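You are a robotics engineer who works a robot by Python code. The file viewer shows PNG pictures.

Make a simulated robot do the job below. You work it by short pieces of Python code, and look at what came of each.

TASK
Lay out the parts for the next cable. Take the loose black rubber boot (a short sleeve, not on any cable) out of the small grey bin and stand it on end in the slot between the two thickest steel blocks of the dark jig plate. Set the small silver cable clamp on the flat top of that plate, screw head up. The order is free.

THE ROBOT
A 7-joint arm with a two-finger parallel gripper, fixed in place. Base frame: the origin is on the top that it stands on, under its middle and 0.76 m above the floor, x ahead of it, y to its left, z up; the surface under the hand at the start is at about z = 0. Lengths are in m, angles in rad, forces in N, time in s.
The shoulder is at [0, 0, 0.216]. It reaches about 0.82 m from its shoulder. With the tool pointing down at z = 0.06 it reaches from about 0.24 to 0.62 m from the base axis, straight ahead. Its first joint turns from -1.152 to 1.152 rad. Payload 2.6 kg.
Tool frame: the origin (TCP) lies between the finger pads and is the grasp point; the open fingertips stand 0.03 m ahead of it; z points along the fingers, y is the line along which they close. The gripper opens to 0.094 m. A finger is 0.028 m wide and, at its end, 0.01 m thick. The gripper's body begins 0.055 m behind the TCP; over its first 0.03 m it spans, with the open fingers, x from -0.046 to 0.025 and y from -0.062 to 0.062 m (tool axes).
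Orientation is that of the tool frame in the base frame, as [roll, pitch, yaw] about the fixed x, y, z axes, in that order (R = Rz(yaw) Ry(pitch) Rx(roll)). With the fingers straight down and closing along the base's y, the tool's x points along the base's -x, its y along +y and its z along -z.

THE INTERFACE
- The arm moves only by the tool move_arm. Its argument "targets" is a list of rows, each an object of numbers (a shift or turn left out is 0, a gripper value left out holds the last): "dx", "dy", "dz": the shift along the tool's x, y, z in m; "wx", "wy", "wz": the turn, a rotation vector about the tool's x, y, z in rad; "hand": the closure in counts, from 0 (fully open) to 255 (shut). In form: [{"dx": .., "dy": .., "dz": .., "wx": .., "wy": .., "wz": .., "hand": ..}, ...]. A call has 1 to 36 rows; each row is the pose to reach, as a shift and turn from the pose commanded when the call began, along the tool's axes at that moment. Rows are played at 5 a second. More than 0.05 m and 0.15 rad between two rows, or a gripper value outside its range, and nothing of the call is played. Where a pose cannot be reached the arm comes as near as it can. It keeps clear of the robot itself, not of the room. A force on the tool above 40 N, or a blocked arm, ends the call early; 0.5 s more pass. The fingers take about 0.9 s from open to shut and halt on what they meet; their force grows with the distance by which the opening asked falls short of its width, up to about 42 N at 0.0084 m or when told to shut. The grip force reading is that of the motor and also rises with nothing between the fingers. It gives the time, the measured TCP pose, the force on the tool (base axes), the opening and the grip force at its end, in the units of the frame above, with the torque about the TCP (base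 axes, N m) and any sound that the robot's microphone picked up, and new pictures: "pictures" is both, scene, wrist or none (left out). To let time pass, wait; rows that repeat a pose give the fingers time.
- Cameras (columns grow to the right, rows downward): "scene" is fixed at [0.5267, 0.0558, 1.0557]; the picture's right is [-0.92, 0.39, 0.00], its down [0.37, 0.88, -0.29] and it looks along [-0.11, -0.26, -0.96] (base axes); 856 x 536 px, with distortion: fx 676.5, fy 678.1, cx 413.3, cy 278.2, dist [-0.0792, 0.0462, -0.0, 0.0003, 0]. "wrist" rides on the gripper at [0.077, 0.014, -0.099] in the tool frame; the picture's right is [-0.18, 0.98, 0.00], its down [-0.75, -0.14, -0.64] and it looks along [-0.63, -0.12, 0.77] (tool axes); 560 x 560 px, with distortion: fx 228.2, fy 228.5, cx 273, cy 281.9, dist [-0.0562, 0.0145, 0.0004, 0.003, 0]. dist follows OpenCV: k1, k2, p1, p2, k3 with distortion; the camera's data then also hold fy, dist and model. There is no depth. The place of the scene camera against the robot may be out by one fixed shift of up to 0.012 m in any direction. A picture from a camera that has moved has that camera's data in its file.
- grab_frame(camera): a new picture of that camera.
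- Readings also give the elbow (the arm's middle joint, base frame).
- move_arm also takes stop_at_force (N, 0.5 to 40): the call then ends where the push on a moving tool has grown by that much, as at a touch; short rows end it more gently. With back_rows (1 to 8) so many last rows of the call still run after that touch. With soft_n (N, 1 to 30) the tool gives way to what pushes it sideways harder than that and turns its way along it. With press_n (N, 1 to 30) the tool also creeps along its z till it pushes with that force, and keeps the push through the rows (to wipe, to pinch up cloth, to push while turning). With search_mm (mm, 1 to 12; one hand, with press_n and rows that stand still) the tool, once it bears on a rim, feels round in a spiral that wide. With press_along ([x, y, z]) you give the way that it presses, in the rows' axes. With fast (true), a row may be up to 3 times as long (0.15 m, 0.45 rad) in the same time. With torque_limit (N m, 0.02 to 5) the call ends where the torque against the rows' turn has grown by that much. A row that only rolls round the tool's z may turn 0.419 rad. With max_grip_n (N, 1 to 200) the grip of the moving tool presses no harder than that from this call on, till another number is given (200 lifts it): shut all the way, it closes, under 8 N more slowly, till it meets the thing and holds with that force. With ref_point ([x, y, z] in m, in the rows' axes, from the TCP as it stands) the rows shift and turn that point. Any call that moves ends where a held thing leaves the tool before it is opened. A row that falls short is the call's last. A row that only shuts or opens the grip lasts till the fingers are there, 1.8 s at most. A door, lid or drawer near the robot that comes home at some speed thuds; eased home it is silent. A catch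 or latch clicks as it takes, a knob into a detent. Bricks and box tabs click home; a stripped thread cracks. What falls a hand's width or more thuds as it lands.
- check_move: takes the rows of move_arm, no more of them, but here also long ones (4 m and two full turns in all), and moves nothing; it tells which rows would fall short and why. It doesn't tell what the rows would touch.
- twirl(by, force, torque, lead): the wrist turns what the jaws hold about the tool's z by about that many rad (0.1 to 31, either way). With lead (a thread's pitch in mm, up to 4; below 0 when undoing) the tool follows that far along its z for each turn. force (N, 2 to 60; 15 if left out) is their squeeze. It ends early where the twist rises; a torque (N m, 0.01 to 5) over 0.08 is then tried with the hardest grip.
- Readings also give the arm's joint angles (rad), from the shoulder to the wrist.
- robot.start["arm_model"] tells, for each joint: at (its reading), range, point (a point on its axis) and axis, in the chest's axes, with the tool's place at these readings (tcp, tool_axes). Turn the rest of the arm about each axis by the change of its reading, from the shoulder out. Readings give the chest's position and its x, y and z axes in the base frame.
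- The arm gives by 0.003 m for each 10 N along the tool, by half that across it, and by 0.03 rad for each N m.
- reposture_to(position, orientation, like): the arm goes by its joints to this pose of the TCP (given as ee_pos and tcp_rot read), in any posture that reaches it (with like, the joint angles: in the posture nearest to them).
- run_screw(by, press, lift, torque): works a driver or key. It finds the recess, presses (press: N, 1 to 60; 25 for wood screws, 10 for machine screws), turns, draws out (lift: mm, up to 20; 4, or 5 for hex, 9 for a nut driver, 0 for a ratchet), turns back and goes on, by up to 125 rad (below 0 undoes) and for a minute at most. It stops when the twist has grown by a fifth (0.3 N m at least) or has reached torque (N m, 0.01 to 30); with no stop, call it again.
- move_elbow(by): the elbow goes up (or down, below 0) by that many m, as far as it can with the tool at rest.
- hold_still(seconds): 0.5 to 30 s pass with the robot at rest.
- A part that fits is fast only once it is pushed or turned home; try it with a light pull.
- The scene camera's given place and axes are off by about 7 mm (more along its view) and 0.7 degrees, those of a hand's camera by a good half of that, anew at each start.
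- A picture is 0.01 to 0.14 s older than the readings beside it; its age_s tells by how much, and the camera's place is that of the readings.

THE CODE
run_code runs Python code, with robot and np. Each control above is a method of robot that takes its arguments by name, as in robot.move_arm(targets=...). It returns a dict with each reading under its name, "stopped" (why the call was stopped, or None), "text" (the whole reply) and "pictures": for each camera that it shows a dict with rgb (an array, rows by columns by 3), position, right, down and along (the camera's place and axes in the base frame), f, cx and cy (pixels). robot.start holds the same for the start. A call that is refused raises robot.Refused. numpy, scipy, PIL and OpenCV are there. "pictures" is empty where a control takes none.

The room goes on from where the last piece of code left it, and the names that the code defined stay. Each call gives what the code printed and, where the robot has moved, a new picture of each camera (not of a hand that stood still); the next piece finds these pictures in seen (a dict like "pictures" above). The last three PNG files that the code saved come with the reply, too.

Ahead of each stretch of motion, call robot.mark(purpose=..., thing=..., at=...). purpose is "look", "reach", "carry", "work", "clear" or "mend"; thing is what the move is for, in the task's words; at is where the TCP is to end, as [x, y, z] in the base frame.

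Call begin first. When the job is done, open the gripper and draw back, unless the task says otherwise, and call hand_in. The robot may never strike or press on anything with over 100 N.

Request:
begin()

```text
The code runs in /workdir/runs/start0.
t: 0.0
ee_pos: [0.4254, -0.0372, 0.3036]
tcp_rot: [-3.141, -0.001, 3.141]
force: [-0.9, 0.2, -0.9]
torque: [-0.01, -0.04, 0.02]
grip_width: 0.094
grip_force: 0.1
joint angles: [0.082, 0.291, -0.005, 1.374, -0.552, 1.78, -0.642]
elbow: [0.1163, -0.0106, 0.5077]
chest position: [-0.0004, 0.0007, 0.2159]
chest axes: [[1.0, 0.0, 0.0], [0.0, 1.0, 0.0], [0.0, 0.0, 1.0]]
at 0 s; pictures: scene, wrist
```

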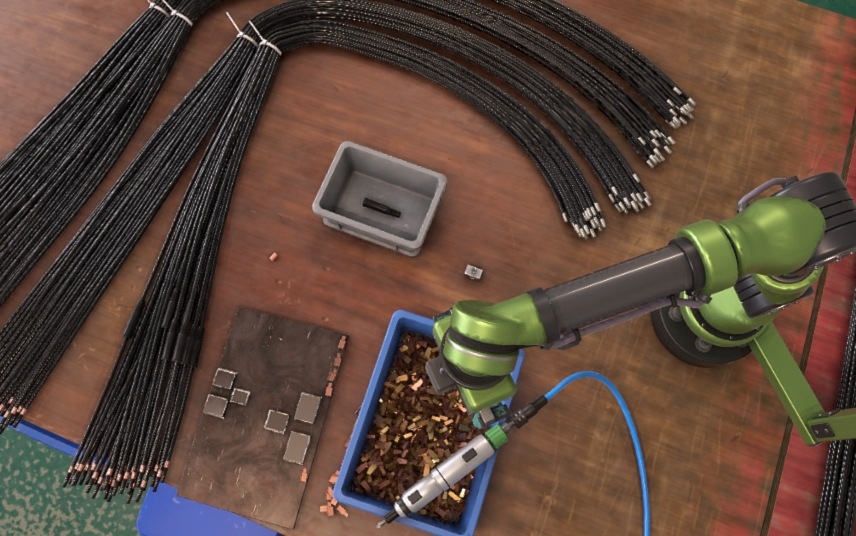

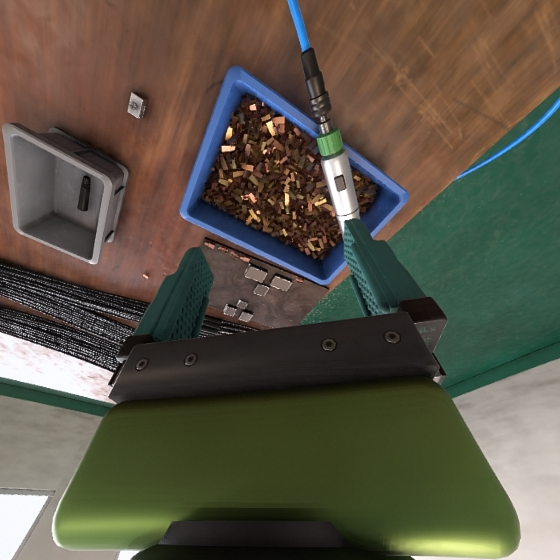

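```python
import cv2, numpy as np
from PIL import Image
st=robot.start
print(st.keys())
print(st['text'])
print(st['arm_model'])
for k,p in st['pictures'].items():
    print(k,{a:b for a,b in p.items() if a!='rgb'})
def crop(p,x0,y0,x1,y1,s,name):
    im=Image.fromarray(p['rgb'] if isinstance(p,dict) else p).crop((x0,y0,x1,y1)).resize((int((x1-x0)*s),int((y1-y0)*s)),Image.BICUBIC)
    im.save(name)
S0=st['pictures']['scene']; W0=st['pictures']['wrist']
crop(S0,170,290,370,536,4,'a.png')
crop(S0,300,130,500,300,5,'b.png')
crop(W0,0,70,320,340,3.5,'c.png')
```

```text
dict_keys(['stopped', 'text', 't', 'ee_pos', 'tcp_rot', 'force', 'torque', 'grip_width', 'grip_force', 'joint angles', 'elbow', 'chest position', 'chest axes', 'pictures', 'arm_model'])
t: 0.0
ee_pos: [0.4254, -0.0372, 0.3036]
tcp_rot: [-3.141, -0.001, 3.141]
force: [-0.9, 0.2, -0.9]
torque: [-0.01, -0.04, 0.02]
grip_width: 0.094
grip_force: 0.1
joint angles: [0.082, 0.291, -0.005, 1.374, -0.552, 1.78, -0.642]
elbow: [0.1163, -0.0106, 0.5077]
chest position: [-0.0004, 0.0007, 0.2159]
chest axes: [[1.0, 0.0, 0.0], [0.0, 1.0, 0.0], [0.0, 0.0, 1.0]]
{'at': [0.08273, 0.2913, -0.00593, 1.37375, -0.5517, 1.78041, -0.64193], 'range': [[-1.11701, 1.11701], [-1.46608, 2.05949], [-2.56563, 2.56563], [0.03491, 2.56563], [-2.86234, 2.86234], [-2.86234, 2.86234], [-3.00197, 3.00197]], 'point': [[0.0, 0.0, -0.116], [0.0, 0.0, 0.0], [0.0266, -0.0022, 0.0891], [0.1152, -0.0097, 0.289], [0.2162, -0.0186, 0.3073], [0.4253, -0.0372, 0.2875], [0.4253, -0.0372, 0.2225]], 'axis': [[0.0, 0.0, -1.0], [0.0826, 0.9966, 0.0], [0.2862, -0.0237, 0.9579], [0.0882, 0.9961, -0.0017], [0.9917, -0.088, -0.094], [0.5185, 0.6936, -0.5001], [0.0001, 0.0, -1.0]], 'slides': [False, False, False, False, False, False, False], 'tcp': [0.4253, -0.0372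, 0.0875], 'tool_axes': [[-1.0, -0.0001, -0.0001], [-0.0001, 1.0, 0.0], [0.0001, 0.0, -1.0]]}
scene {'position': array([0.5267, 0.0558, 1.0557]), 'right': array([-0.9206,  0.3906,  0.    ]), 'down': array([ 0.3743,  0.8821, -0.286 ]), 'along': array([-0.1117, -0.2633, -0.9582]), 'f': 676.5, 'cx': 413.3, 'cy': 278.2, 'fy': 678.1, 'dist': array([-0.0792,  0.0462, -0.    ,  0.0003,  0.    ]), 'model': 'radial', 'age_s': 0.101}
wrist {'position': array([ 0.3458, -0.0214,  0.4024]), 'right': array([1.841e-01, 9.829e-01, 2.000e-04]), 'down': array([ 0.7533, -0.1413,  0.6423]), 'along': array([ 0.6313, -0.118 , -0.7665]), 'f': 228.2, 'cx': 273.0, 'cy': 281.9, 'fy': 228.5, 'dist': array([-0.0562,  0.0145,  0.0004,  0.003 ,  0.    ]), 'model': 'radial', 'age_s': 0.02}
at 0 s; pictures: a.png, b.png, c.png
```

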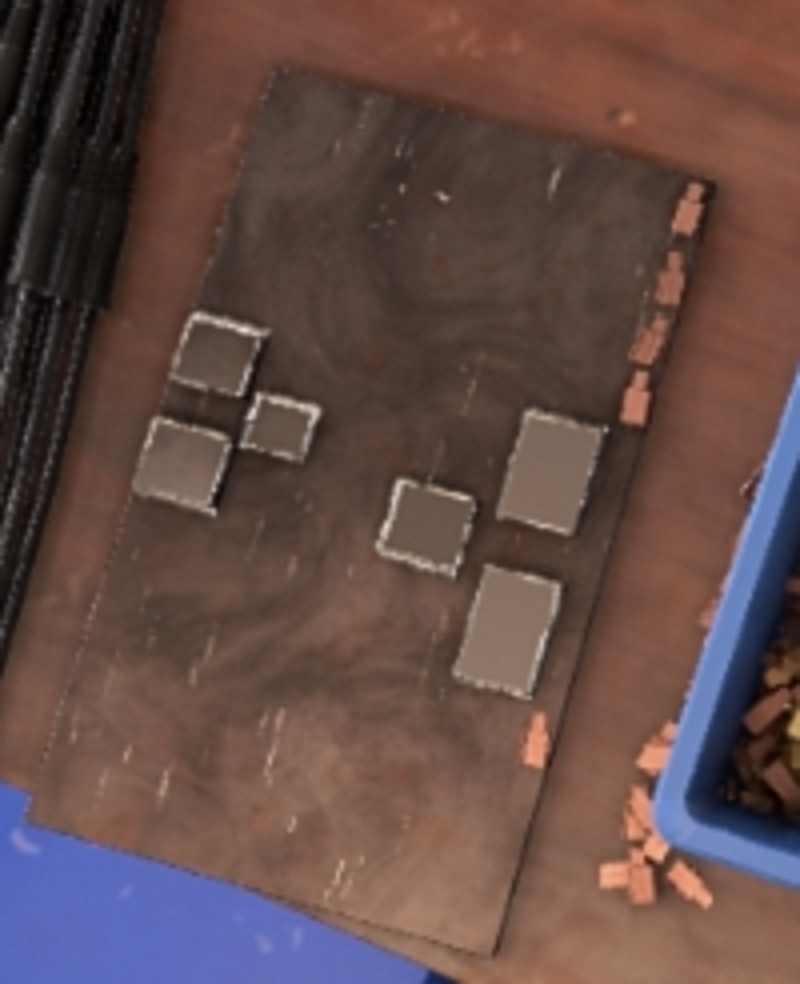

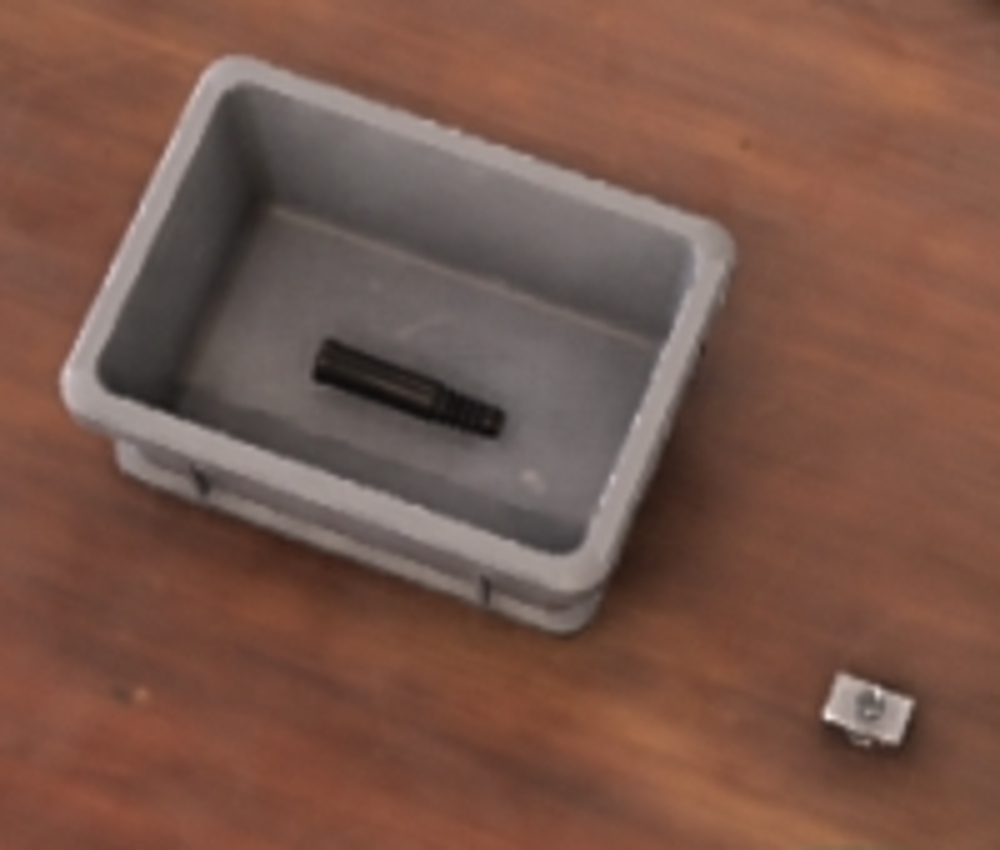

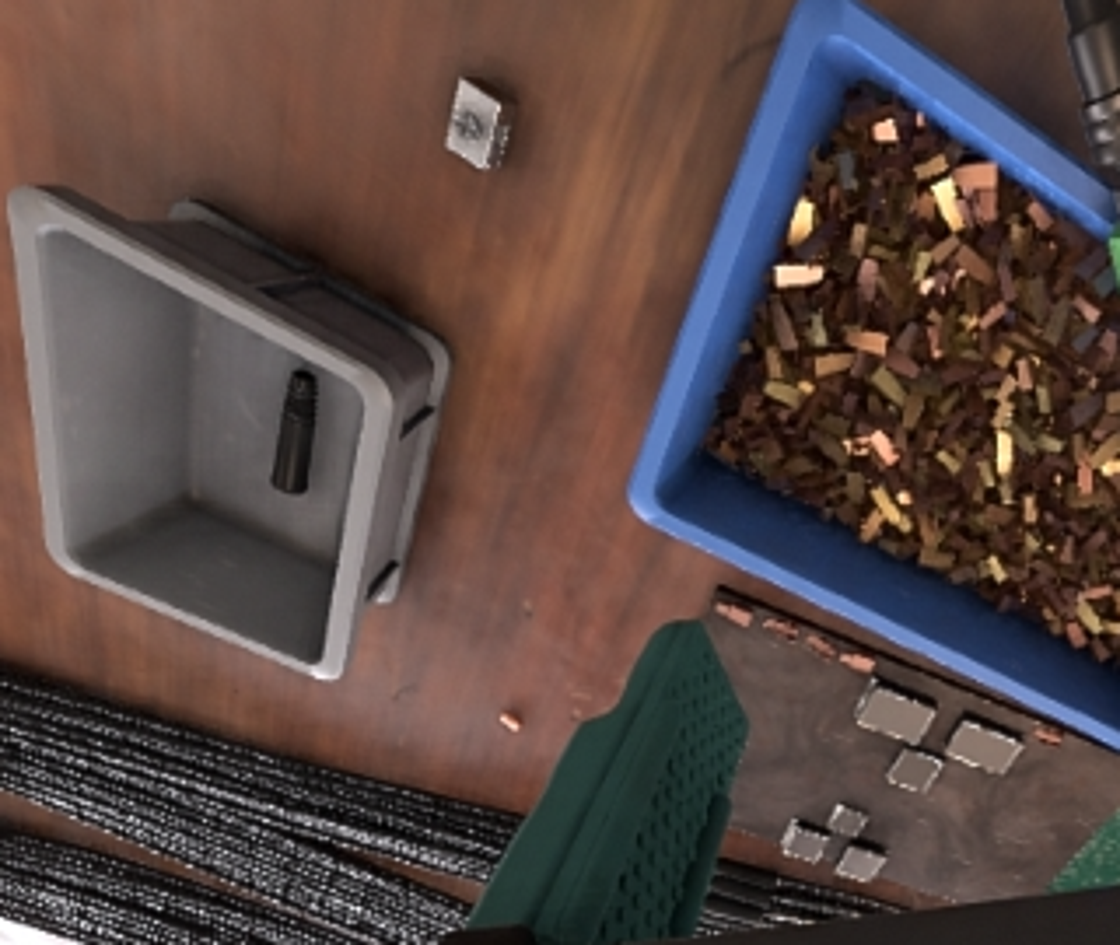

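```python
from scipy.spatial.transform import Rotation as Rot
def Kof(p): return np.array([[p['f'],0,p['cx']],[0,p['fy'],p['cy']],[0,0,1.]])
def Rc(p): return np.array([p['right'],p['down'],p['along']]).T
def ray(p,u,v):
    x=cv2.undistortPointsIter(np.array([[[u,v]]],float),Kof(p),np.array(p['dist'],float),None,None,(3,100,1e-10))[0,0]
    d=Rc(p)@np.array([x[0],x[1],1.]); return np.array(p['position'],float),d/np.linalg.norm(d)
def onz(p,u,v,z):
    o,d=ray(p,u,v); return o+d*(z-o[2])/d[2]
def proj(p,P):
    P=np.atleast_2d(P).astype(float); X=(P-p['position'])@Rc(p)
    return cv2.projectPoints(X,np.zeros(3),np.zeros(3),Kof(p),np.array(p['dist'],float))[0][:,0]
def tri(*obs):
    A=np.zeros((3,3));b=np.zeros(3);rs=[]
    for p,u,v in obs:
        o,d=ray(p,u,v);M=np.eye(3)-np.outer(d,d);A+=M;b+=M@o;rs.append((o,M))
    X=np.linalg.solve(A,b)
    return X,[round(float(np.linalg.norm(M@(X-o))),4) for o,M in rs]
np.set_printoptions(precision=4,suppress=True)
def a_(x,y): return (S0,170+x/4-.5,290+y/4-.5)
def b_(x,y): return (S0,300+x/5-.5,130+y/5-.5)
def c_(x,y): return (W0,x/3.5-.5,70+y/3.5-.5)
L={'clamp':(b_(870,705),c_(470,124)),
'boot fat':(b_(320,360),c_(289,490)),'boot thin':(b_(503,423),c_(303,372)),
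'bin A':(b_(735,235),c_(12,190)),'bin B':(b_(600,590),c_(392,385)),'bin C':(b_(62,405),c_(340,678)),'bin D':(b_(225,55),c_(50,565)),
'blk1':(a_(552,472),c_(895,712)),'blk2':(a_(508,632),c_(985,745)),'blk3':(a_(427,527),c_(915,769)),
'blk4':(a_(282,427),c_(848,819)),'blk5':(a_(220,353),c_(805,839)),'blk6':(a_(183,465),c_(862,861)),
'platecorner':(a_(714,182),c_(718,590)),'ferrule':((S0,273,257),c_(510,720)),
'blue corner':((S0,396,311),c_(632,505))}
for k,o in L.items(): print(k,*tri(*o))
for n,q in dict(c1=(275,68),c2=(714,182),c3=(497,953),c4=(27,822)).items(): print(n,onz(*a_(*q),0.01))
crop(S0,255,380,335,475,11,'a.png')
crop(W0,195,230,315,330,9,'b.png')
crop(S0,455,255,495,290,20,'c.png')
```

```text
clamp [ 0.3182 -0.1955  0.0496] [0.0, 0.0]
boot fat [ 0.4306 -0.3806  0.0254] [0.0002, 0.0002]
boot thin [ 0.3831 -0.3381  0.021 ] [0.0001, 0.0001]
bin A [ 0.3034 -0.3419  0.0878] [0.0022, 0.0022]
bin B [ 0.3873 -0.2498  0.0902] [0.0007, 0.0007]
bin C [ 0.5143 -0.3785  0.0738] [0.0013, 0.0013]
bin D [ 0.4253 -0.4668  0.0817] [0.0004, 0.0004]
blk1 [ 0.6338 -0.1091  0.0144] [0.0049, 0.0049]
blk2 [ 0.6711 -0.0596  0.0126] [0.0046, 0.0046]
blk3 [ 0.686  -0.1087  0.0093] [0.0046, 0.0046]
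blk4 [ 0.7251 -0.1661  0.0076] [0.0042, 0.0042]
blk5 [ 0.7378 -0.2018  0.0091] [0.0038, 0.0038]
blk6 [ 0.7646 -0.1662  0.0119] [0.0042, 0.0042]
platecorner [ 0.5347 -0.1882  0.0125] [0.003, 0.003]
ferrule [ 0.6    -0.3579  0.0078] [0.0033, 0.0033]
blue corner [ 0.4549 -0.1773  0.0856] [0.0034, 0.0034]
c1 [ 0.6814 -0.2976  0.01  ]
c2 [ 0.5359 -0.186   0.01  ]
c3 [0.7158 0.0513 0.01  ]
c4 [ 0.8628 -0.0594  0.01  ]
at 0 s; pictures: a.png, b.png, c.png
```

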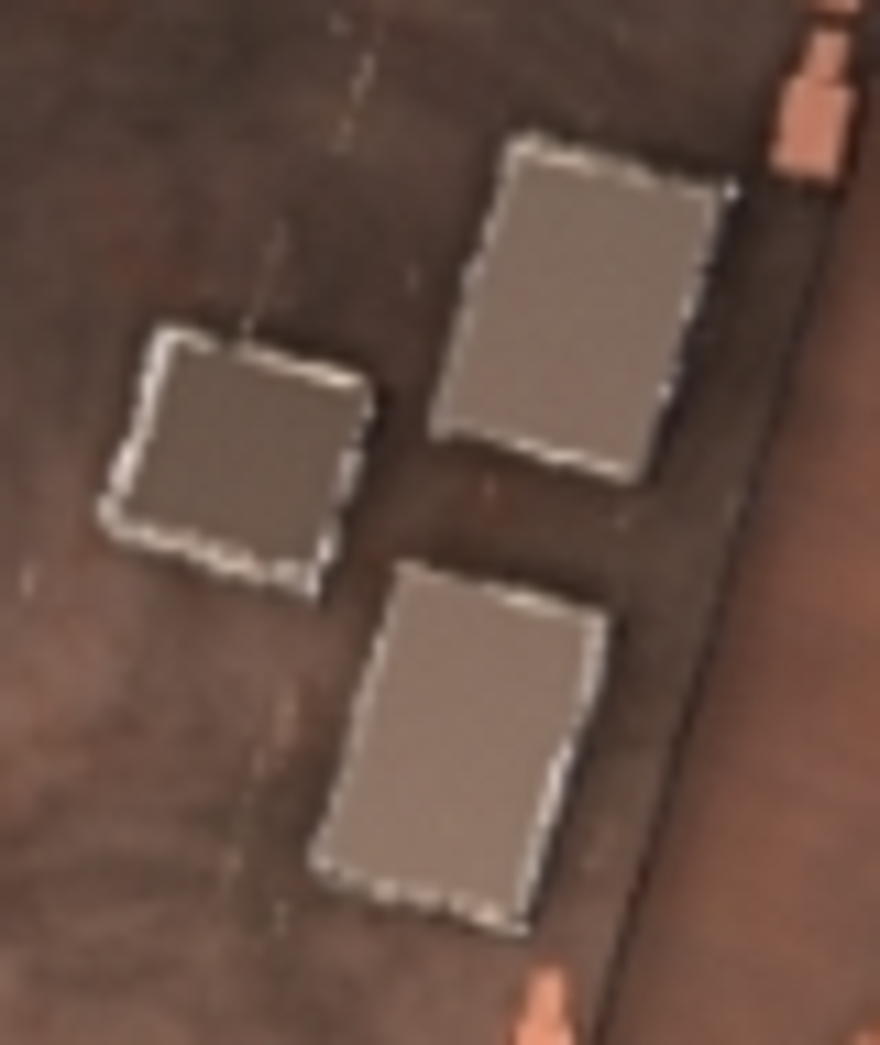

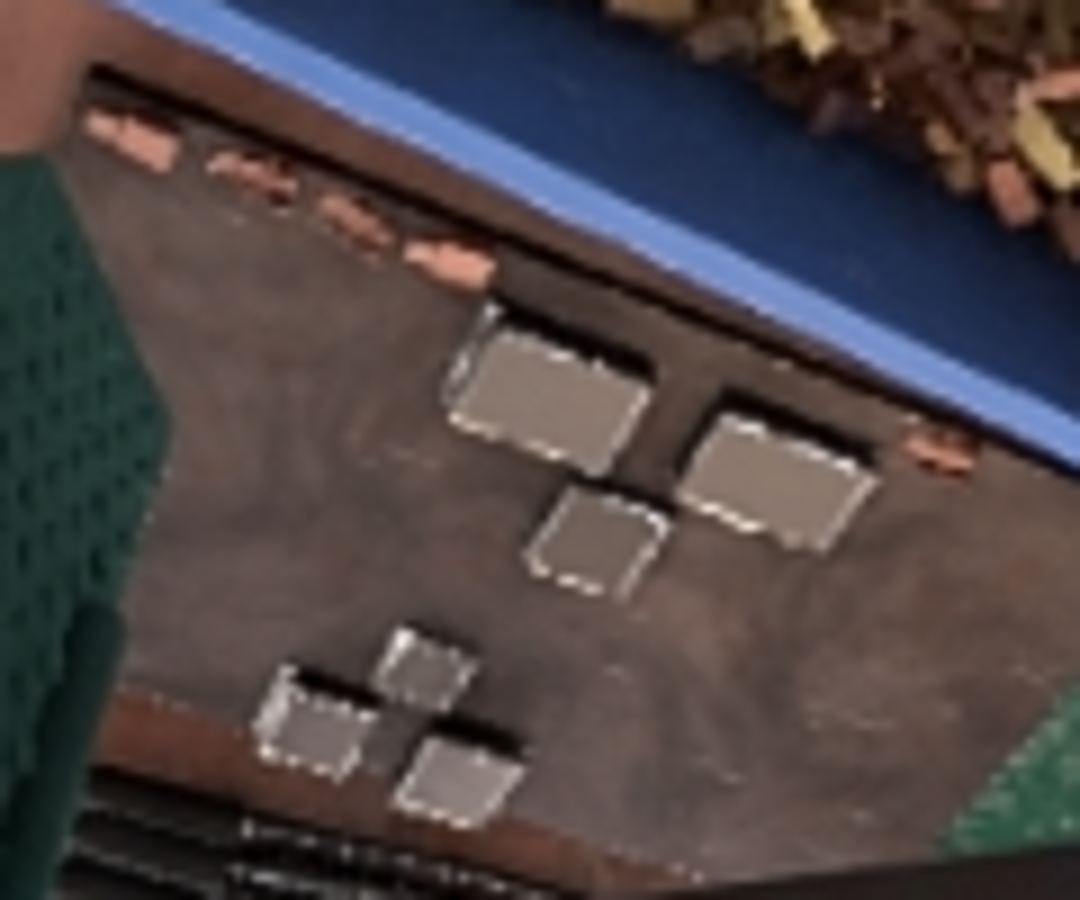

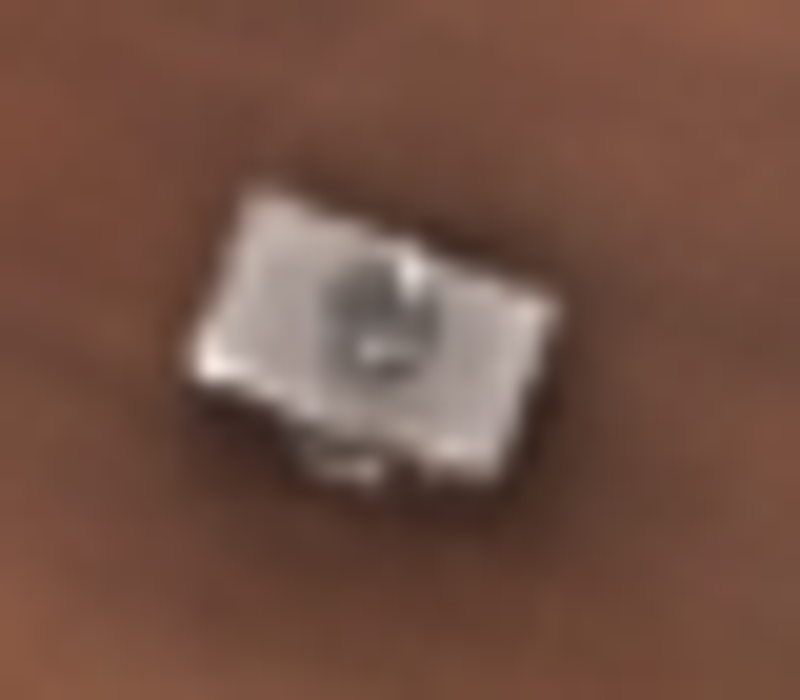

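```python
am=st['arm_model']
q0=np.array(am['at']);PT=np.array(am['point'])+[0,0,.216];AX=np.array(am['axis']);AX/=np.linalg.norm(AX,axis=1)[:,None]
RNG=np.array(am['range']);TCP0=np.array(am['tcp'])+[0,0,.216];R0=np.array(am['tool_axes']).T
def fk(q,allp=False):
    R=np.eye(3);t=np.zeros(3);pts=[];axs=[]
    for i in range(7):
        pts.append(R@PT[i]+t);axs.append(R@AX[i])
        Ri=Rot.from_rotvec(AX[i]*(q[i]-q0[i])).as_matrix()
        t=t+R@(PT[i]-Ri@PT[i]);R=R@Ri
    if allp: return R@TCP0+t,R@R0,np.array(pts),np.array(axs)
    return R@TCP0+t,R@R0
from scipy.optimize import least_squares
def ik(p,R,qi,w=0.01):
    def f(q):
        pp,RR=fk(q);return np.r_[(pp-p)*10,Rot.from_matrix(RR@R.T).as_rotvec()*2,w*(q-qi)]
    s=least_squares(f,np.clip(qi,RNG[:,0]+1e-3,RNG[:,1]-1e-3),bounds=(RNG[:,0],RNG[:,1]))
    return s.x,np.linalg.norm(s.fun[:3])/10,np.linalg.norm(s.fun[3:6])/2
def Rht(head,tilt):
    # camera side (+x) toward -heading at tilt 0; tool z leans toward heading by tilt (deg)
    return Rot.from_euler('z',head,degrees=True).as_matrix()@Rot.from_euler('y',-tilt,degrees=True).as_matrix()@np.diag([-1.,1,-1])
print(Rht(0,30))
for n,q in dict(b1=(396,311),b2=(334,497),b4=(526,349),drv_tip=(379,526),drv_back=(545,400)).items(): print(n,onz(S0,*q,0.075))
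# top-down map
def topmap(p,z,x0=0.15,x1=0.9,y0=-0.55,y1=0.2,res=0.00075):
    xs=np.arange(x1,x0,-res);ys=np.arange(y1,y0,-res)
    Y,X=np.meshgrid(ys,xs);P=np.c_[X.ravel(),Y.ravel(),np.full(X.size,z)]
    uv=proj(p,P).reshape(*X.shape,2).astype(np.float32)
    return cv2.remap(p['rgb'],uv[...,0],uv[...,1],cv2.INTER_CUBIC)
m=topmap(S0,0.01).copy()
for x in np.arange(0.2,0.9,0.1):
    r=int((0.9-x)/0.00075);cv2.line(m,(0,r),(1000,r),(255,255,0),1);cv2.putText(m,'%.1f'%x,(2,r-2),0,0.5,(255,255,0))
for y in np.arange(-0.5,0.2,0.1):
    c=int((0.2-y)/0.00075);cv2.line(m,(c,0),(c,1000),(255,255,0),1);cv2.putText(m,'%.1f'%y,(c+2,14),0,0.5,(255,255,0))
Image.fromarray(m).save('a.png')
crop(S0,400,270,600,470,5,'b.png')
print(proj(S0,[W0['position'],st['ee_pos'],PT[5],PT[6]]))
crop(W0,0,200,560,560,2,'c.png')
```

```text
[[-0.866  0.     0.5  ]
 [ 0.     1.     0.   ]
 [-0.5    0.    -0.866]]
b1 [ 0.456  -0.1769  0.075 ]
b2 [0.6378 0.035  0.075 ]
b4 [ 0.3021 -0.0491  0.075 ]
drv_tip [0.5946 0.0948 0.075 ]
drv_back [0.3089 0.029  0.075 ]
[[551.2412 329.9366]
 [464.134  363.3525]
 [481.5129 323.6903]
 [474.7314 339.2409]]
at 0 s; pictures: a.png, b.png, c.png
```

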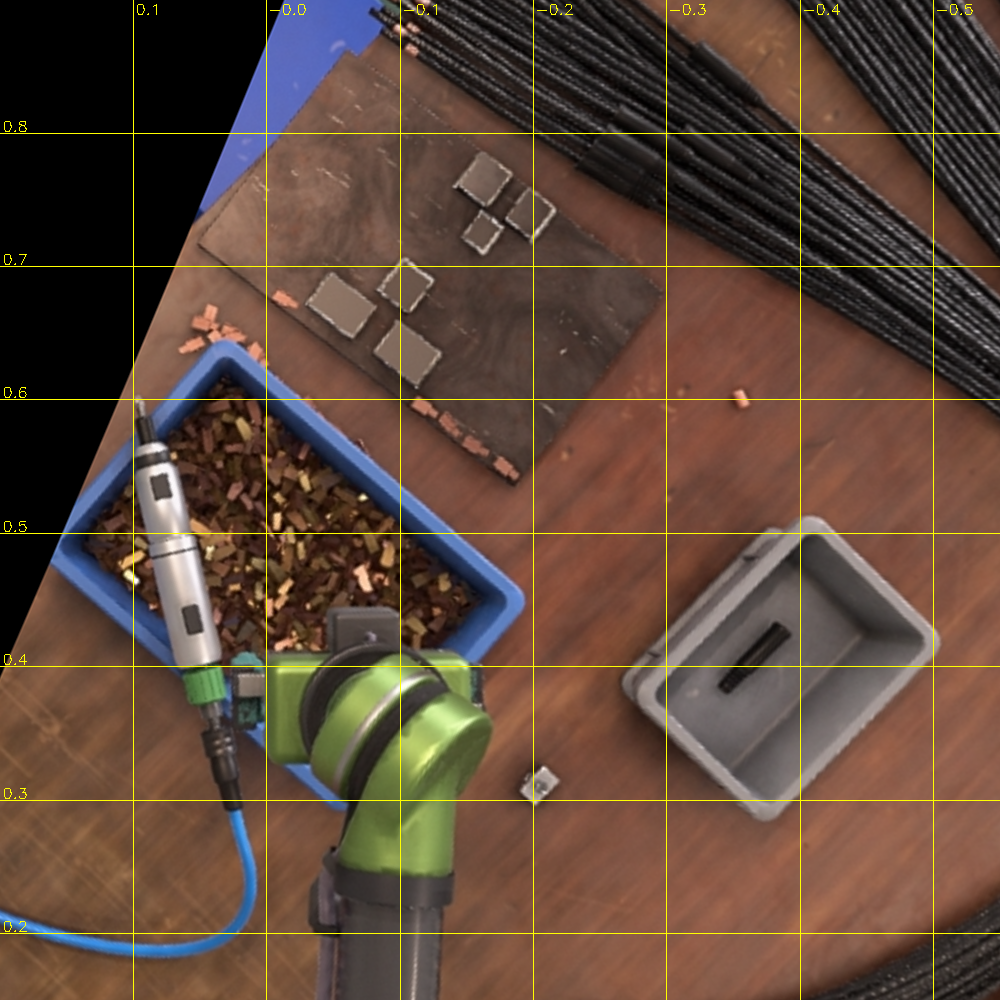

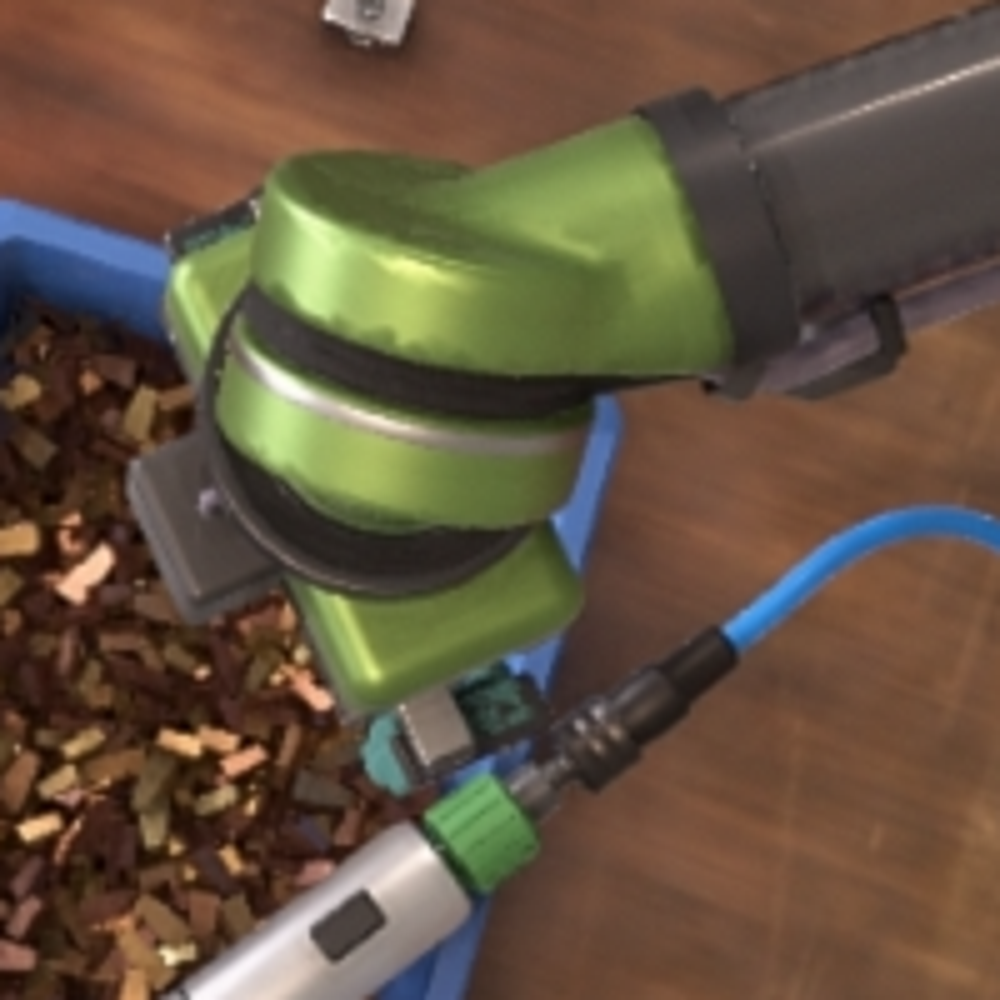

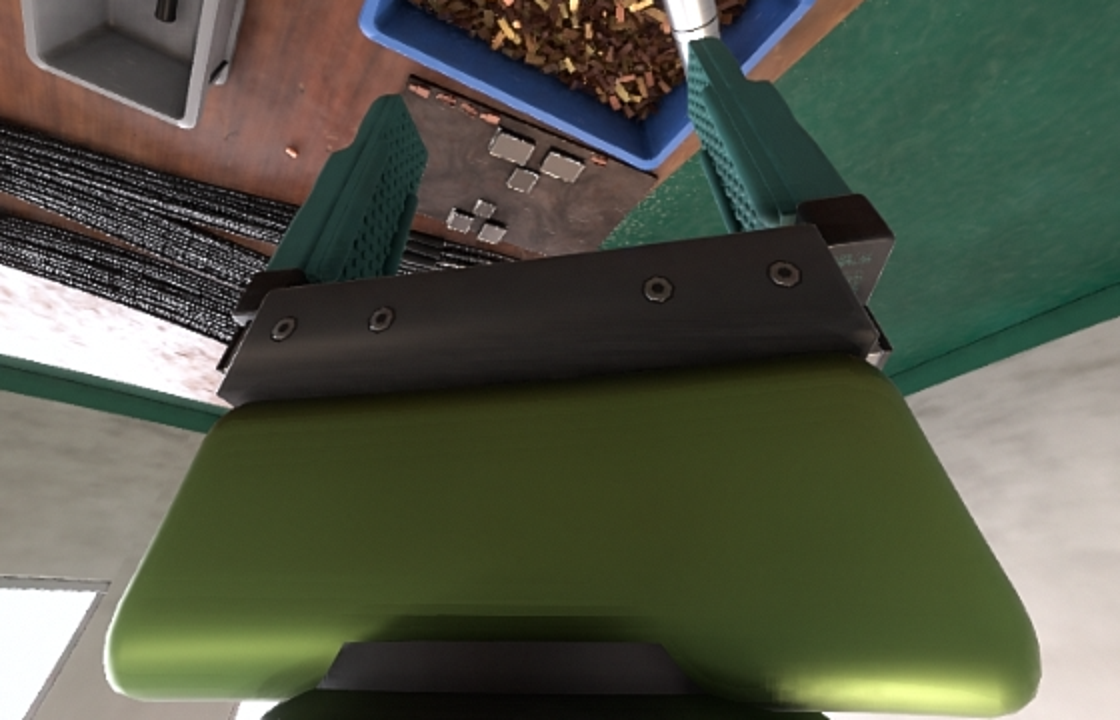

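```python
for q in [(426,365),(438,393)]:
    print('box',onz(S0,*q,0.3036+0.09)-st['ee_pos'])
for q in [(434,322),(470,411),(516,391)]:
    print('body',onz(S0,*q,0.3036+0.13)-st['ee_pos'])
cl=[onz(S0,455+x/20-.5,255+y/20-.5,0.017) for x,y in [(255,185),(562,298),(497,485),(188,372)]]
print(np.array(cl),np.linalg.norm(cl[0]-cl[1]),np.linalg.norm(cl[1]-cl[2]),np.degrees(np.arctan2(*(cl[0]-cl[1])[1::-1])))
slot=np.array([0.652,-0.085,0.045])
for tilt in (45,60,70,75):
  for h in (20,35,45,53,60,70):
    R=Rht(h,tilt);p=slot-R[:,2]*0.025
    q,e1,e2=ik(p,R,q0)
    _,_,pts,_=fk(q,True)
    print(tilt,h,q.round(2),round(e1,4),round(e2,3),'wrist',pts[5].round(3),'elbow',pts[3].round(3))
for nm,p,h,t in [('clamp',[.315,-.205,.036],-43,25),('put',[.64,-.23,.044],-20,25),('put',[.64,-.23,.044],-20,20),('put',[.62,-.22,.044],-20,15),('bin',[.40,-.355,.038],-42,15)]:
    q,e1,e2=ik(np.array(p),Rht(h,t),q0);print(nm,q.round(2),round(e1,4),round(e2,3))
```

```text
box [ 0.0474 -0.0021  0.09  ]
box [0.0475 0.0277 0.09  ]
body [ 0.0276 -0.0308  0.13  ]
body [0.0304 0.058  0.13  ]
body [-0.0159  0.0581  0.13  ]
[[ 0.316  -0.218   0.017 ]
 [ 0.2972 -0.1996  0.017 ]
 [ 0.3085 -0.1874  0.017 ]
 [ 0.3274 -0.2057  0.017 ]] 0.026303297509130855 0.01666515477769182 -44.21808022429779
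45 20 [ 0.68  1.05  0.69  1.33 -0.24  0.32 -0.76] 0.0 0.0 wrist [ 0.503 -0.139  0.204] elbow [ 0.229 -0.161  0.351]
45 35 [ 0.71  1.15  0.75  1.15 -0.14  0.64 -1.28] 0.0 0.0 wrist [ 0.522 -0.176  0.204] elbow [ 0.234 -0.175  0.324]
45 45 [ 0.65  1.2   0.68  0.97 -0.08  0.9  -1.58] 0.0 0.0 wrist [ 0.54  -0.197  0.204] elbow [ 0.247 -0.166  0.307]
45 53 [ 0.58  1.27  0.61  0.77 -0.09  1.15 -1.78] 0.0 0.0 wrist [ 0.556 -0.212  0.204] elbow [ 0.262 -0.153  0.286]
45 60 [ 0.5   1.37  0.54  0.5  -0.14  1.43 -1.95] 0.0 0.0 wrist [ 0.572 -0.223  0.204] elbow [ 0.278 -0.135  0.254]
45 70 [ 0.41  1.51  0.48  0.18 -0.22  1.73 -2.16] 0.0097 0.049 wrist [ 0.58  -0.227  0.204] elbow [ 0.29  -0.114  0.21 ]
60 20 [ 0.1   0.98 -0.32  1.47  1.79  0.89 -2.47] 0.0 0.0 wrist [ 0.469 -0.152  0.158] elbow [ 0.27  -0.035  0.367]
60 35 [ 0.94  1.39  1.12  1.26 -0.3   0.45 -1.34] 0.0 0.0 wrist [ 0.492 -0.197  0.158] elbow [ 0.2   -0.234  0.259]
60 45 [ 0.84  1.37  0.97  1.06 -0.05  0.78 -1.75] 0.0 0.0 wrist [ 0.514 -0.223  0.158] elbow [ 0.222 -0.213  0.264]
60 53 [ 0.72  1.37  0.8   0.84  0.04  1.09 -1.98] 0.0 0.0 wrist [ 0.535 -0.241  0.158] elbow [ 0.245 -0.188  0.258]
60 60 [ 0.6   1.46  0.67  0.54  0.    1.41 -2.12] 0.0 0.0 wrist [ 0.555 -0.254  0.158] elbow [ 0.267 -0.16   0.23 ]
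60 70 [ 0.48  1.59  0.58  0.18 -0.07  1.75 -2.27] 0.012 0.06 wrist [ 0.564 -0.258  0.16 ] elbow [ 0.282 -0.129  0.188]
70 20 [ 1.01  1.42  1.11  1.51 -0.7  -0.13 -0.58] 0.0 0.0 wrist [ 0.453 -0.157  0.122] elbow [ 0.185 -0.248  0.25 ]
70 35 [ 1.04  1.6   1.32  1.28 -0.39  0.42 -1.46] 0.0 0.0 wrist [ 0.479 -0.206  0.122] elbow [ 0.181 -0.253  0.199]
70 45 [ 0.92  1.51  1.12  1.06 -0.03  0.77 -1.9 ] 0.0 0.0 wrist [ 0.503 -0.235  0.122] elbow [ 0.208 -0.232  0.223]
70 53 [ 0.77  1.47  0.88  0.82  0.12  1.12 -2.13] 0.0 0.0 wrist [ 0.525 -0.254  0.122] elbow [ 0.238 -0.2    0.23 ]
70 60 [ 0.62  1.55  0.74  0.48  0.08  1.48 -2.24] 0.0 0.0 wrist [ 0.546 -0.268  0.122] elbow [ 0.264 -0.164  0.202]
70 70 [ 0.51  1.64  0.66  0.18 -0.    1.77 -2.34] 0.0148 0.074 wrist [ 0.553 -0.271  0.126] elbow [ 0.277 -0.135  0.171]
75 20 [ 1.06  1.54  1.19  1.52 -0.81 -0.17 -0.59] 0.0 0.0 wrist [ 0.448 -0.159  0.103] elbow [ 0.175 -0.258  0.216]
75 35 [ 1.06  1.71  1.4   1.28 -0.4   0.42 -1.56] 0.0 0.0 wrist [ 0.474 -0.21   0.103] elbow [ 0.173 -0.254  0.168]
75 45 [ 0.94  1.58  1.18  1.05 -0.01  0.79 -2.  ] 0.0 0.0 wrist [ 0.498 -0.239  0.103] elbow [ 0.203 -0.235  0.203]
75 53 [ 0.78  1.52  0.91  0.8   0.17  1.15 -2.21] 0.0 0.0 wrist [ 0.521 -0.259  0.103] elbow [ 0.236 -0.203  0.215]
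75 60 [ 0.61  1.61  0.76  0.41  0.12  1.54 -2.3 ] 0.0 0.0 wrist [ 0.543 -0.273  0.103] elbow [ 0.265 -0.161  0.185]
75 70 [ 0.52  1.67  0.69  0.18  0.04  1.78 -2.37] 0.0166 0.083 wrist [ 0.548 -0.275  0.109] elbow [ 0.274 -0.137  0.163]
clamp [ 0.3   0.41 -0.25  2.34  0.17 -0.02  0.08] 0.0 0.0
put [ 0.35  1.17  0.03  0.77 -0.27  0.89 -0.21] 0.0 0.0
put [ 0.35  1.27  0.03  0.55 -0.35  1.14 -0.29] 0.0 0.0
put [ 0.35  1.22  0.02  0.63 -0.35  1.21 -0.32] 0.0 0.0
bin [ 0.63  0.77 -0.13  1.54 -0.01  0.67 -0.28] 0.0 0.0
at 0 s; pictures: none, as the robot has not moved
```

```python
from scipy.spatial.transform import Slerp
from scipy.interpolate import CubicSpline, PchipInterpolator
def Rof(r): return Rot.from_euler('xyz',r['tcp_rot']).as_matrix()
cmd={'p':np.array(st['ee_pos']),'R':Rof(st),'h':0}
def cnt(w): return float(np.clip(255*(1-w/0.094),0,255))
def torows(poses):
    rows=[]
    for p,R,h in poses:
        d=cmd['R'].T@(p-cmd['p']);w=Rot.from_matrix(cmd['R'].T@R).as_rotvec()
        r=dict(dx=d[0],dy=d[1],dz=d[2],wx=w[0],wy=w[1],wz=w[2])
        if h is not None: r['hand']=h
        rows.append({k:float(v) for k,v in r.items()})
    return rows
def plan(wps,v=0.04,w=0.12,ease=True):
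    # wps: list of (p,R,hand or None); smooth path through them
    P=[cmd['p']]+[np.array(x[0],float) for x in wps];Rs=[cmd['R']]+[x[1] for x in wps]
    H=[cmd['h']]
    for x in wps: H.append(H[-1] if x[2] is None else x[2])
    s=[0]
    for i in range(1,len(P)):
        s.append(s[-1]+max(np.linalg.norm(P[i]-P[i-1])/v,Rot.from_matrix(Rs[i-1].T@Rs[i]).magnitude()/w,1e-3))
    s=np.array(s);f=PchipInterpolator(s,np.array(P));sl=Slerp(s,Rot.from_matrix(np.array(Rs)))
    n=int(np.ceil(s[-1]))+(2 if ease else 0)
    while True:
        wt=np.ones(n)
        if ease and n>=4: wt[0]=wt[-1]=0.35;wt[1]=wt[-2]=0.75
        t=np.minimum(np.cumsum(wt)/wt.sum()*s[-1],s[-1])
        out=[(f(a),sl(a).as_matrix(),float(np.interp(a,s,H))) for a in t]
        pp=[(cmd['p'],cmd['R'])]+[(o[0],o[1]) for o in out]
        if all(np.linalg.norm(pp[i+1][0]-pp[i][0])<0.049 and Rot.from_matrix(pp[i][1].T@pp[i+1][1]).magnitude()<0.147 for i in range(n)): break
        n+=1
    return out
LOG=[]
def go(poses,pictures='both',**kw):
    r=robot.move_arm(targets=torows(poses),pictures=pictures,**kw)
    if r['stopped']:
        cmd['p']=np.array(r['ee_pos']);cmd['R']=Rof(r)
    else:
        cmd['p']=np.array(poses[-1][0]);cmd['R']=poses[-1][1]
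    if poses[-1][2] is not None: cmd['h']=poses[-1][2]
    LOG.append(r);print(r['text'])
    print('err',np.array(r['ee_pos'])-cmd['p'],Rot.from_matrix(cmd['R'].T@Rof(r)).as_rotvec())
    return r
def chk(poses):
    r=robot.check_move(targets=torows(poses));print(len(poses),r['text'])
print(onz(*c_(470,124),0.017),onz(*b_(870,705),0.017))
Rg=Rht(-44,20);pc=np.array([0.314,-0.206,0.006])
pre=pc-Rg[:,2]*(0.03+0.075)
P=plan([(pre+[0.02,0.03,0.07],Rht(-35,15),cnt(0.06)),(pre,Rg,cnt(0.045))])
chk(P);print(pre)
```

```text
[ 0.3157 -0.2116  0.017 ] [ 0.3114 -0.2037  0.017 ]
10 every row is in reach
[ 0.2882 -0.1811  0.1047]
at 0 s; pictures: scene, wrist
```

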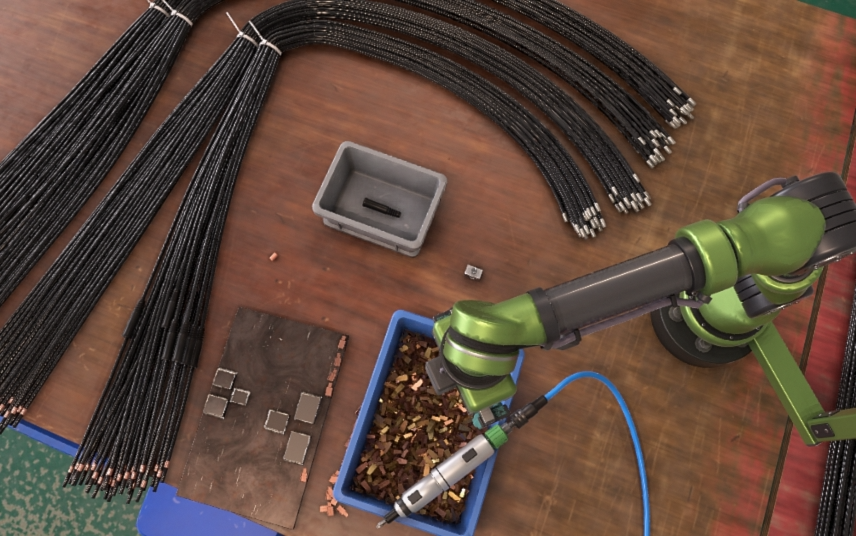

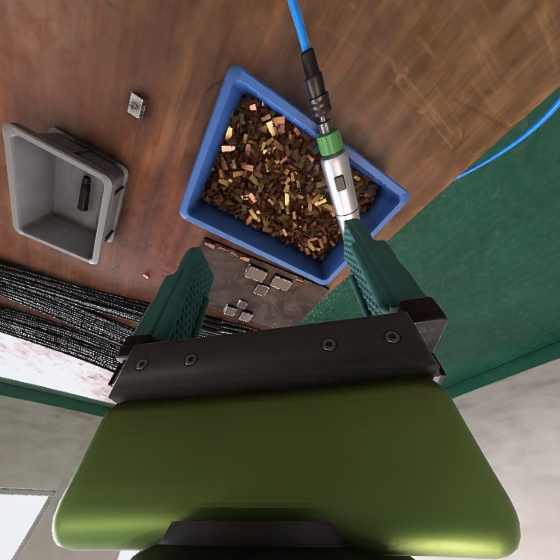

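```python
robot.mark(purpose='reach',thing='silver cable clamp',at=pre.tolist())
r1=go(P)
S1=r1['pictures']['scene'];W1=r1['pictures']['wrist']
print({a:b for a,b in W1.items() if a!='rgb'})
crop(W1,170,120,370,320,5,'a.png')
```

```text
t: 3.0
ee_pos: [0.2893, -0.1801, 0.1044]
tcp_rot: [3.14, 0.351, 2.374]
force: [0.2, 0.8, 0.0]
torque: [0.0, 0.0, 0.0]
grip_width: 0.0448
grip_force: 0.1
joint angles: [0.276, 0.117, -0.241, 2.375, -0.276, 0.367, 0.328]
elbow: [0.0583, -0.0228, 0.5221]
joints allow a turn about the tool's z of: [4.363, -3.665]
chest position: [-0.0004, 0.0007, 0.2159]
chest axes: [[1.0, 0.0, 0.0], [0.0, 1.0, 0.0], [0.0, 0.0, 1.0]]
err [ 0.0011  0.001  -0.0003] [-0.0017 -0.0019 -0.0003]
{'position': array([ 0.2198, -0.0954,  0.17  ]), 'right': array([0.8073, 0.5863, 0.0663]), 'down': array([ 0.2506, -0.4424,  0.8611]), 'along': array([ 0.5342, -0.6787, -0.5041]), 'f': 228.2, 'cx': 273.0, 'cy': 281.9, 'fy': 228.5, 'dist': array([-0.0562,  0.0145,  0.0004,  0.003 ,  0.    ]), 'model': 'radial', 'age_s': 0.019}
at 3 s; pictures: scene, wrist, a.png
```

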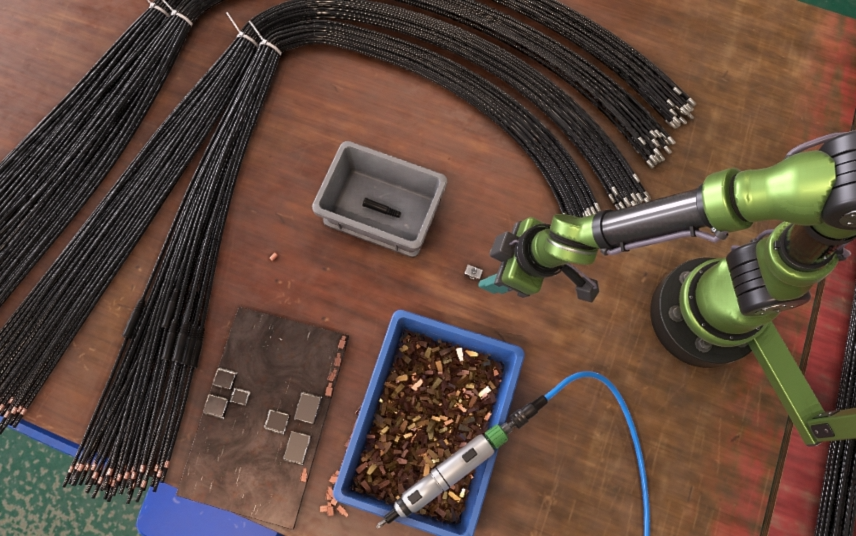

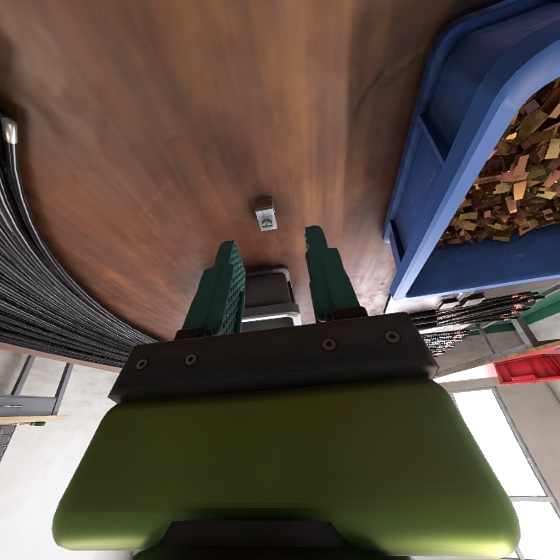

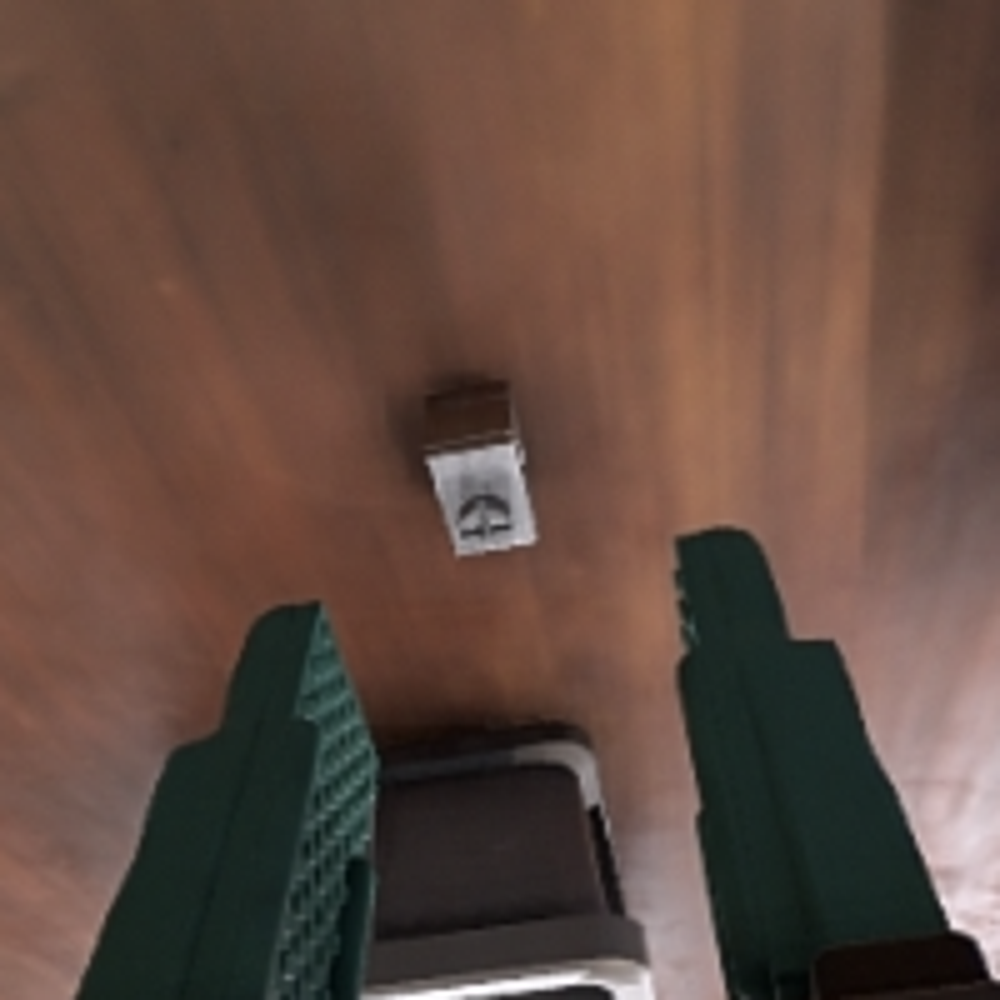

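```python
def w1(x,y): return (W1,170+x/5-.5,120+y/5-.5)
def totool(r,P): return (np.array(P)-np.array(r['ee_pos']))@Rof(r)
def onplane(p,u,v,P0,n):
    o,d=ray(p,u,v);return o+d*((P0-o)@n)/(d@n)
def ony(r,u,v,y):
    R=Rof(r);return totool(r,onplane(r['pictures']['wrist'],u,v,np.array(r['ee_pos'])+R[:,1]*y,R[:,1]))
print('cam in tool',totool(r1,W1['position']),totool(st,W0['position']))
print(Rof(r1).T@Rc(W1))
print('left tip',ony(r1,*w1(320,602)[1:],-0.0224),ony(r1,*w1(380,765)[1:],-0.0224))
print('left tip0',ony(st,*c_(700,620)[1:],-0.047),ony(st,*c_(749,722)[1:],-0.047))
for n,q in dict(bl=(427,397),br=(508,382)).items(): print(n,onz(*w1(*q),0))
for z in (0.015,0.018,0.021):
  print(z,[onz(*w1(*q),z) for q in [(425,458),(516,443),(537,543),(457,555)]])
print(tri(w1(484,520),c_(466,124)), tri(w1(484,520),b_(870,705)))
print(tri(w1(425,458),c_(461,77)),tri(w1(516,443),c_(502,103)),tri(w1(537,543),c_(485,170)),tri(w1(457,555),c_(446,146)))
for y in (-0.0224,0.0224):
    print((proj(W1,[np.array(r1['ee_pos'])+Rof(r1)@np.array([x,y,0.03]) for x in (0.014,0.007,0,-0.014)])+.5-[170,120])*5)
crop(S1,460,200,620,320,6,'a.png')
crop(W1,240,185,295,245,16,'b.png')
crop(W1,370,240,560,360,6,'c.png')
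```

```text
cam in tool [ 0.0796  0.0128 -0.099 ] [ 0.0797  0.0157 -0.0987]
[[-0.186  -0.7539 -0.6302]
 [ 0.9825 -0.1433 -0.1187]
 [-0.0009 -0.6412  0.7674]]
left tip [ 0.0182 -0.0224  0.0196] [-0.0082 -0.0224  0.0219]
left tip0 [ 0.011  -0.047   0.0321] [-0.0155 -0.047   0.0336]
bl [ 0.2976 -0.2116  0.    ]
br [ 0.3081 -0.2009  0.    ]
0.015 [array([ 0.2975, -0.2127,  0.015 ]), array([ 0.309 , -0.2013,  0.015 ]), array([ 0.327 , -0.2192,  0.015 ]), array([ 0.3157, -0.2301,  0.015 ])]
0.018 [array([ 0.296 , -0.2104,  0.018 ]), array([ 0.3073, -0.1993,  0.018 ]), array([ 0.325 , -0.2168,  0.018 ]), array([ 0.3139, -0.2275,  0.018 ])]
0.021 [array([ 0.2945, -0.2081,  0.021 ]), array([ 0.3056, -0.1972,  0.021 ]), array([ 0.3229, -0.2144,  0.021 ]), array([ 0.312 , -0.2249,  0.021 ])]
(array([ 0.3144, -0.216 ,  0.0161]), [0.0023, 0.0023]) (array([ 0.3102, -0.2059,  0.0255]), [0.0051, 0.0051])
(array([ 0.3   , -0.2128,  0.0108]), [0.0027, 0.0027]) (array([ 0.3111, -0.2006,  0.0118]), [0.0025, 0.0025]) (array([ 0.3296, -0.2191,  0.0114]), [0.0025, 0.0025]) (array([ 0.3186, -0.2308,  0.0108]), [0.0025, 0.0025])
[[340.5785 590.2887]
 [355.508  636.9456]
 [369.6485 681.0399]
 [395.7741 762.2613]]
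[[693.0846 529.2276]
 [698.1322 579.4637]
 [702.8659 626.8421]
 [711.4906 713.8596]]
at 3 s; pictures: a.png, b.png, c.png
```

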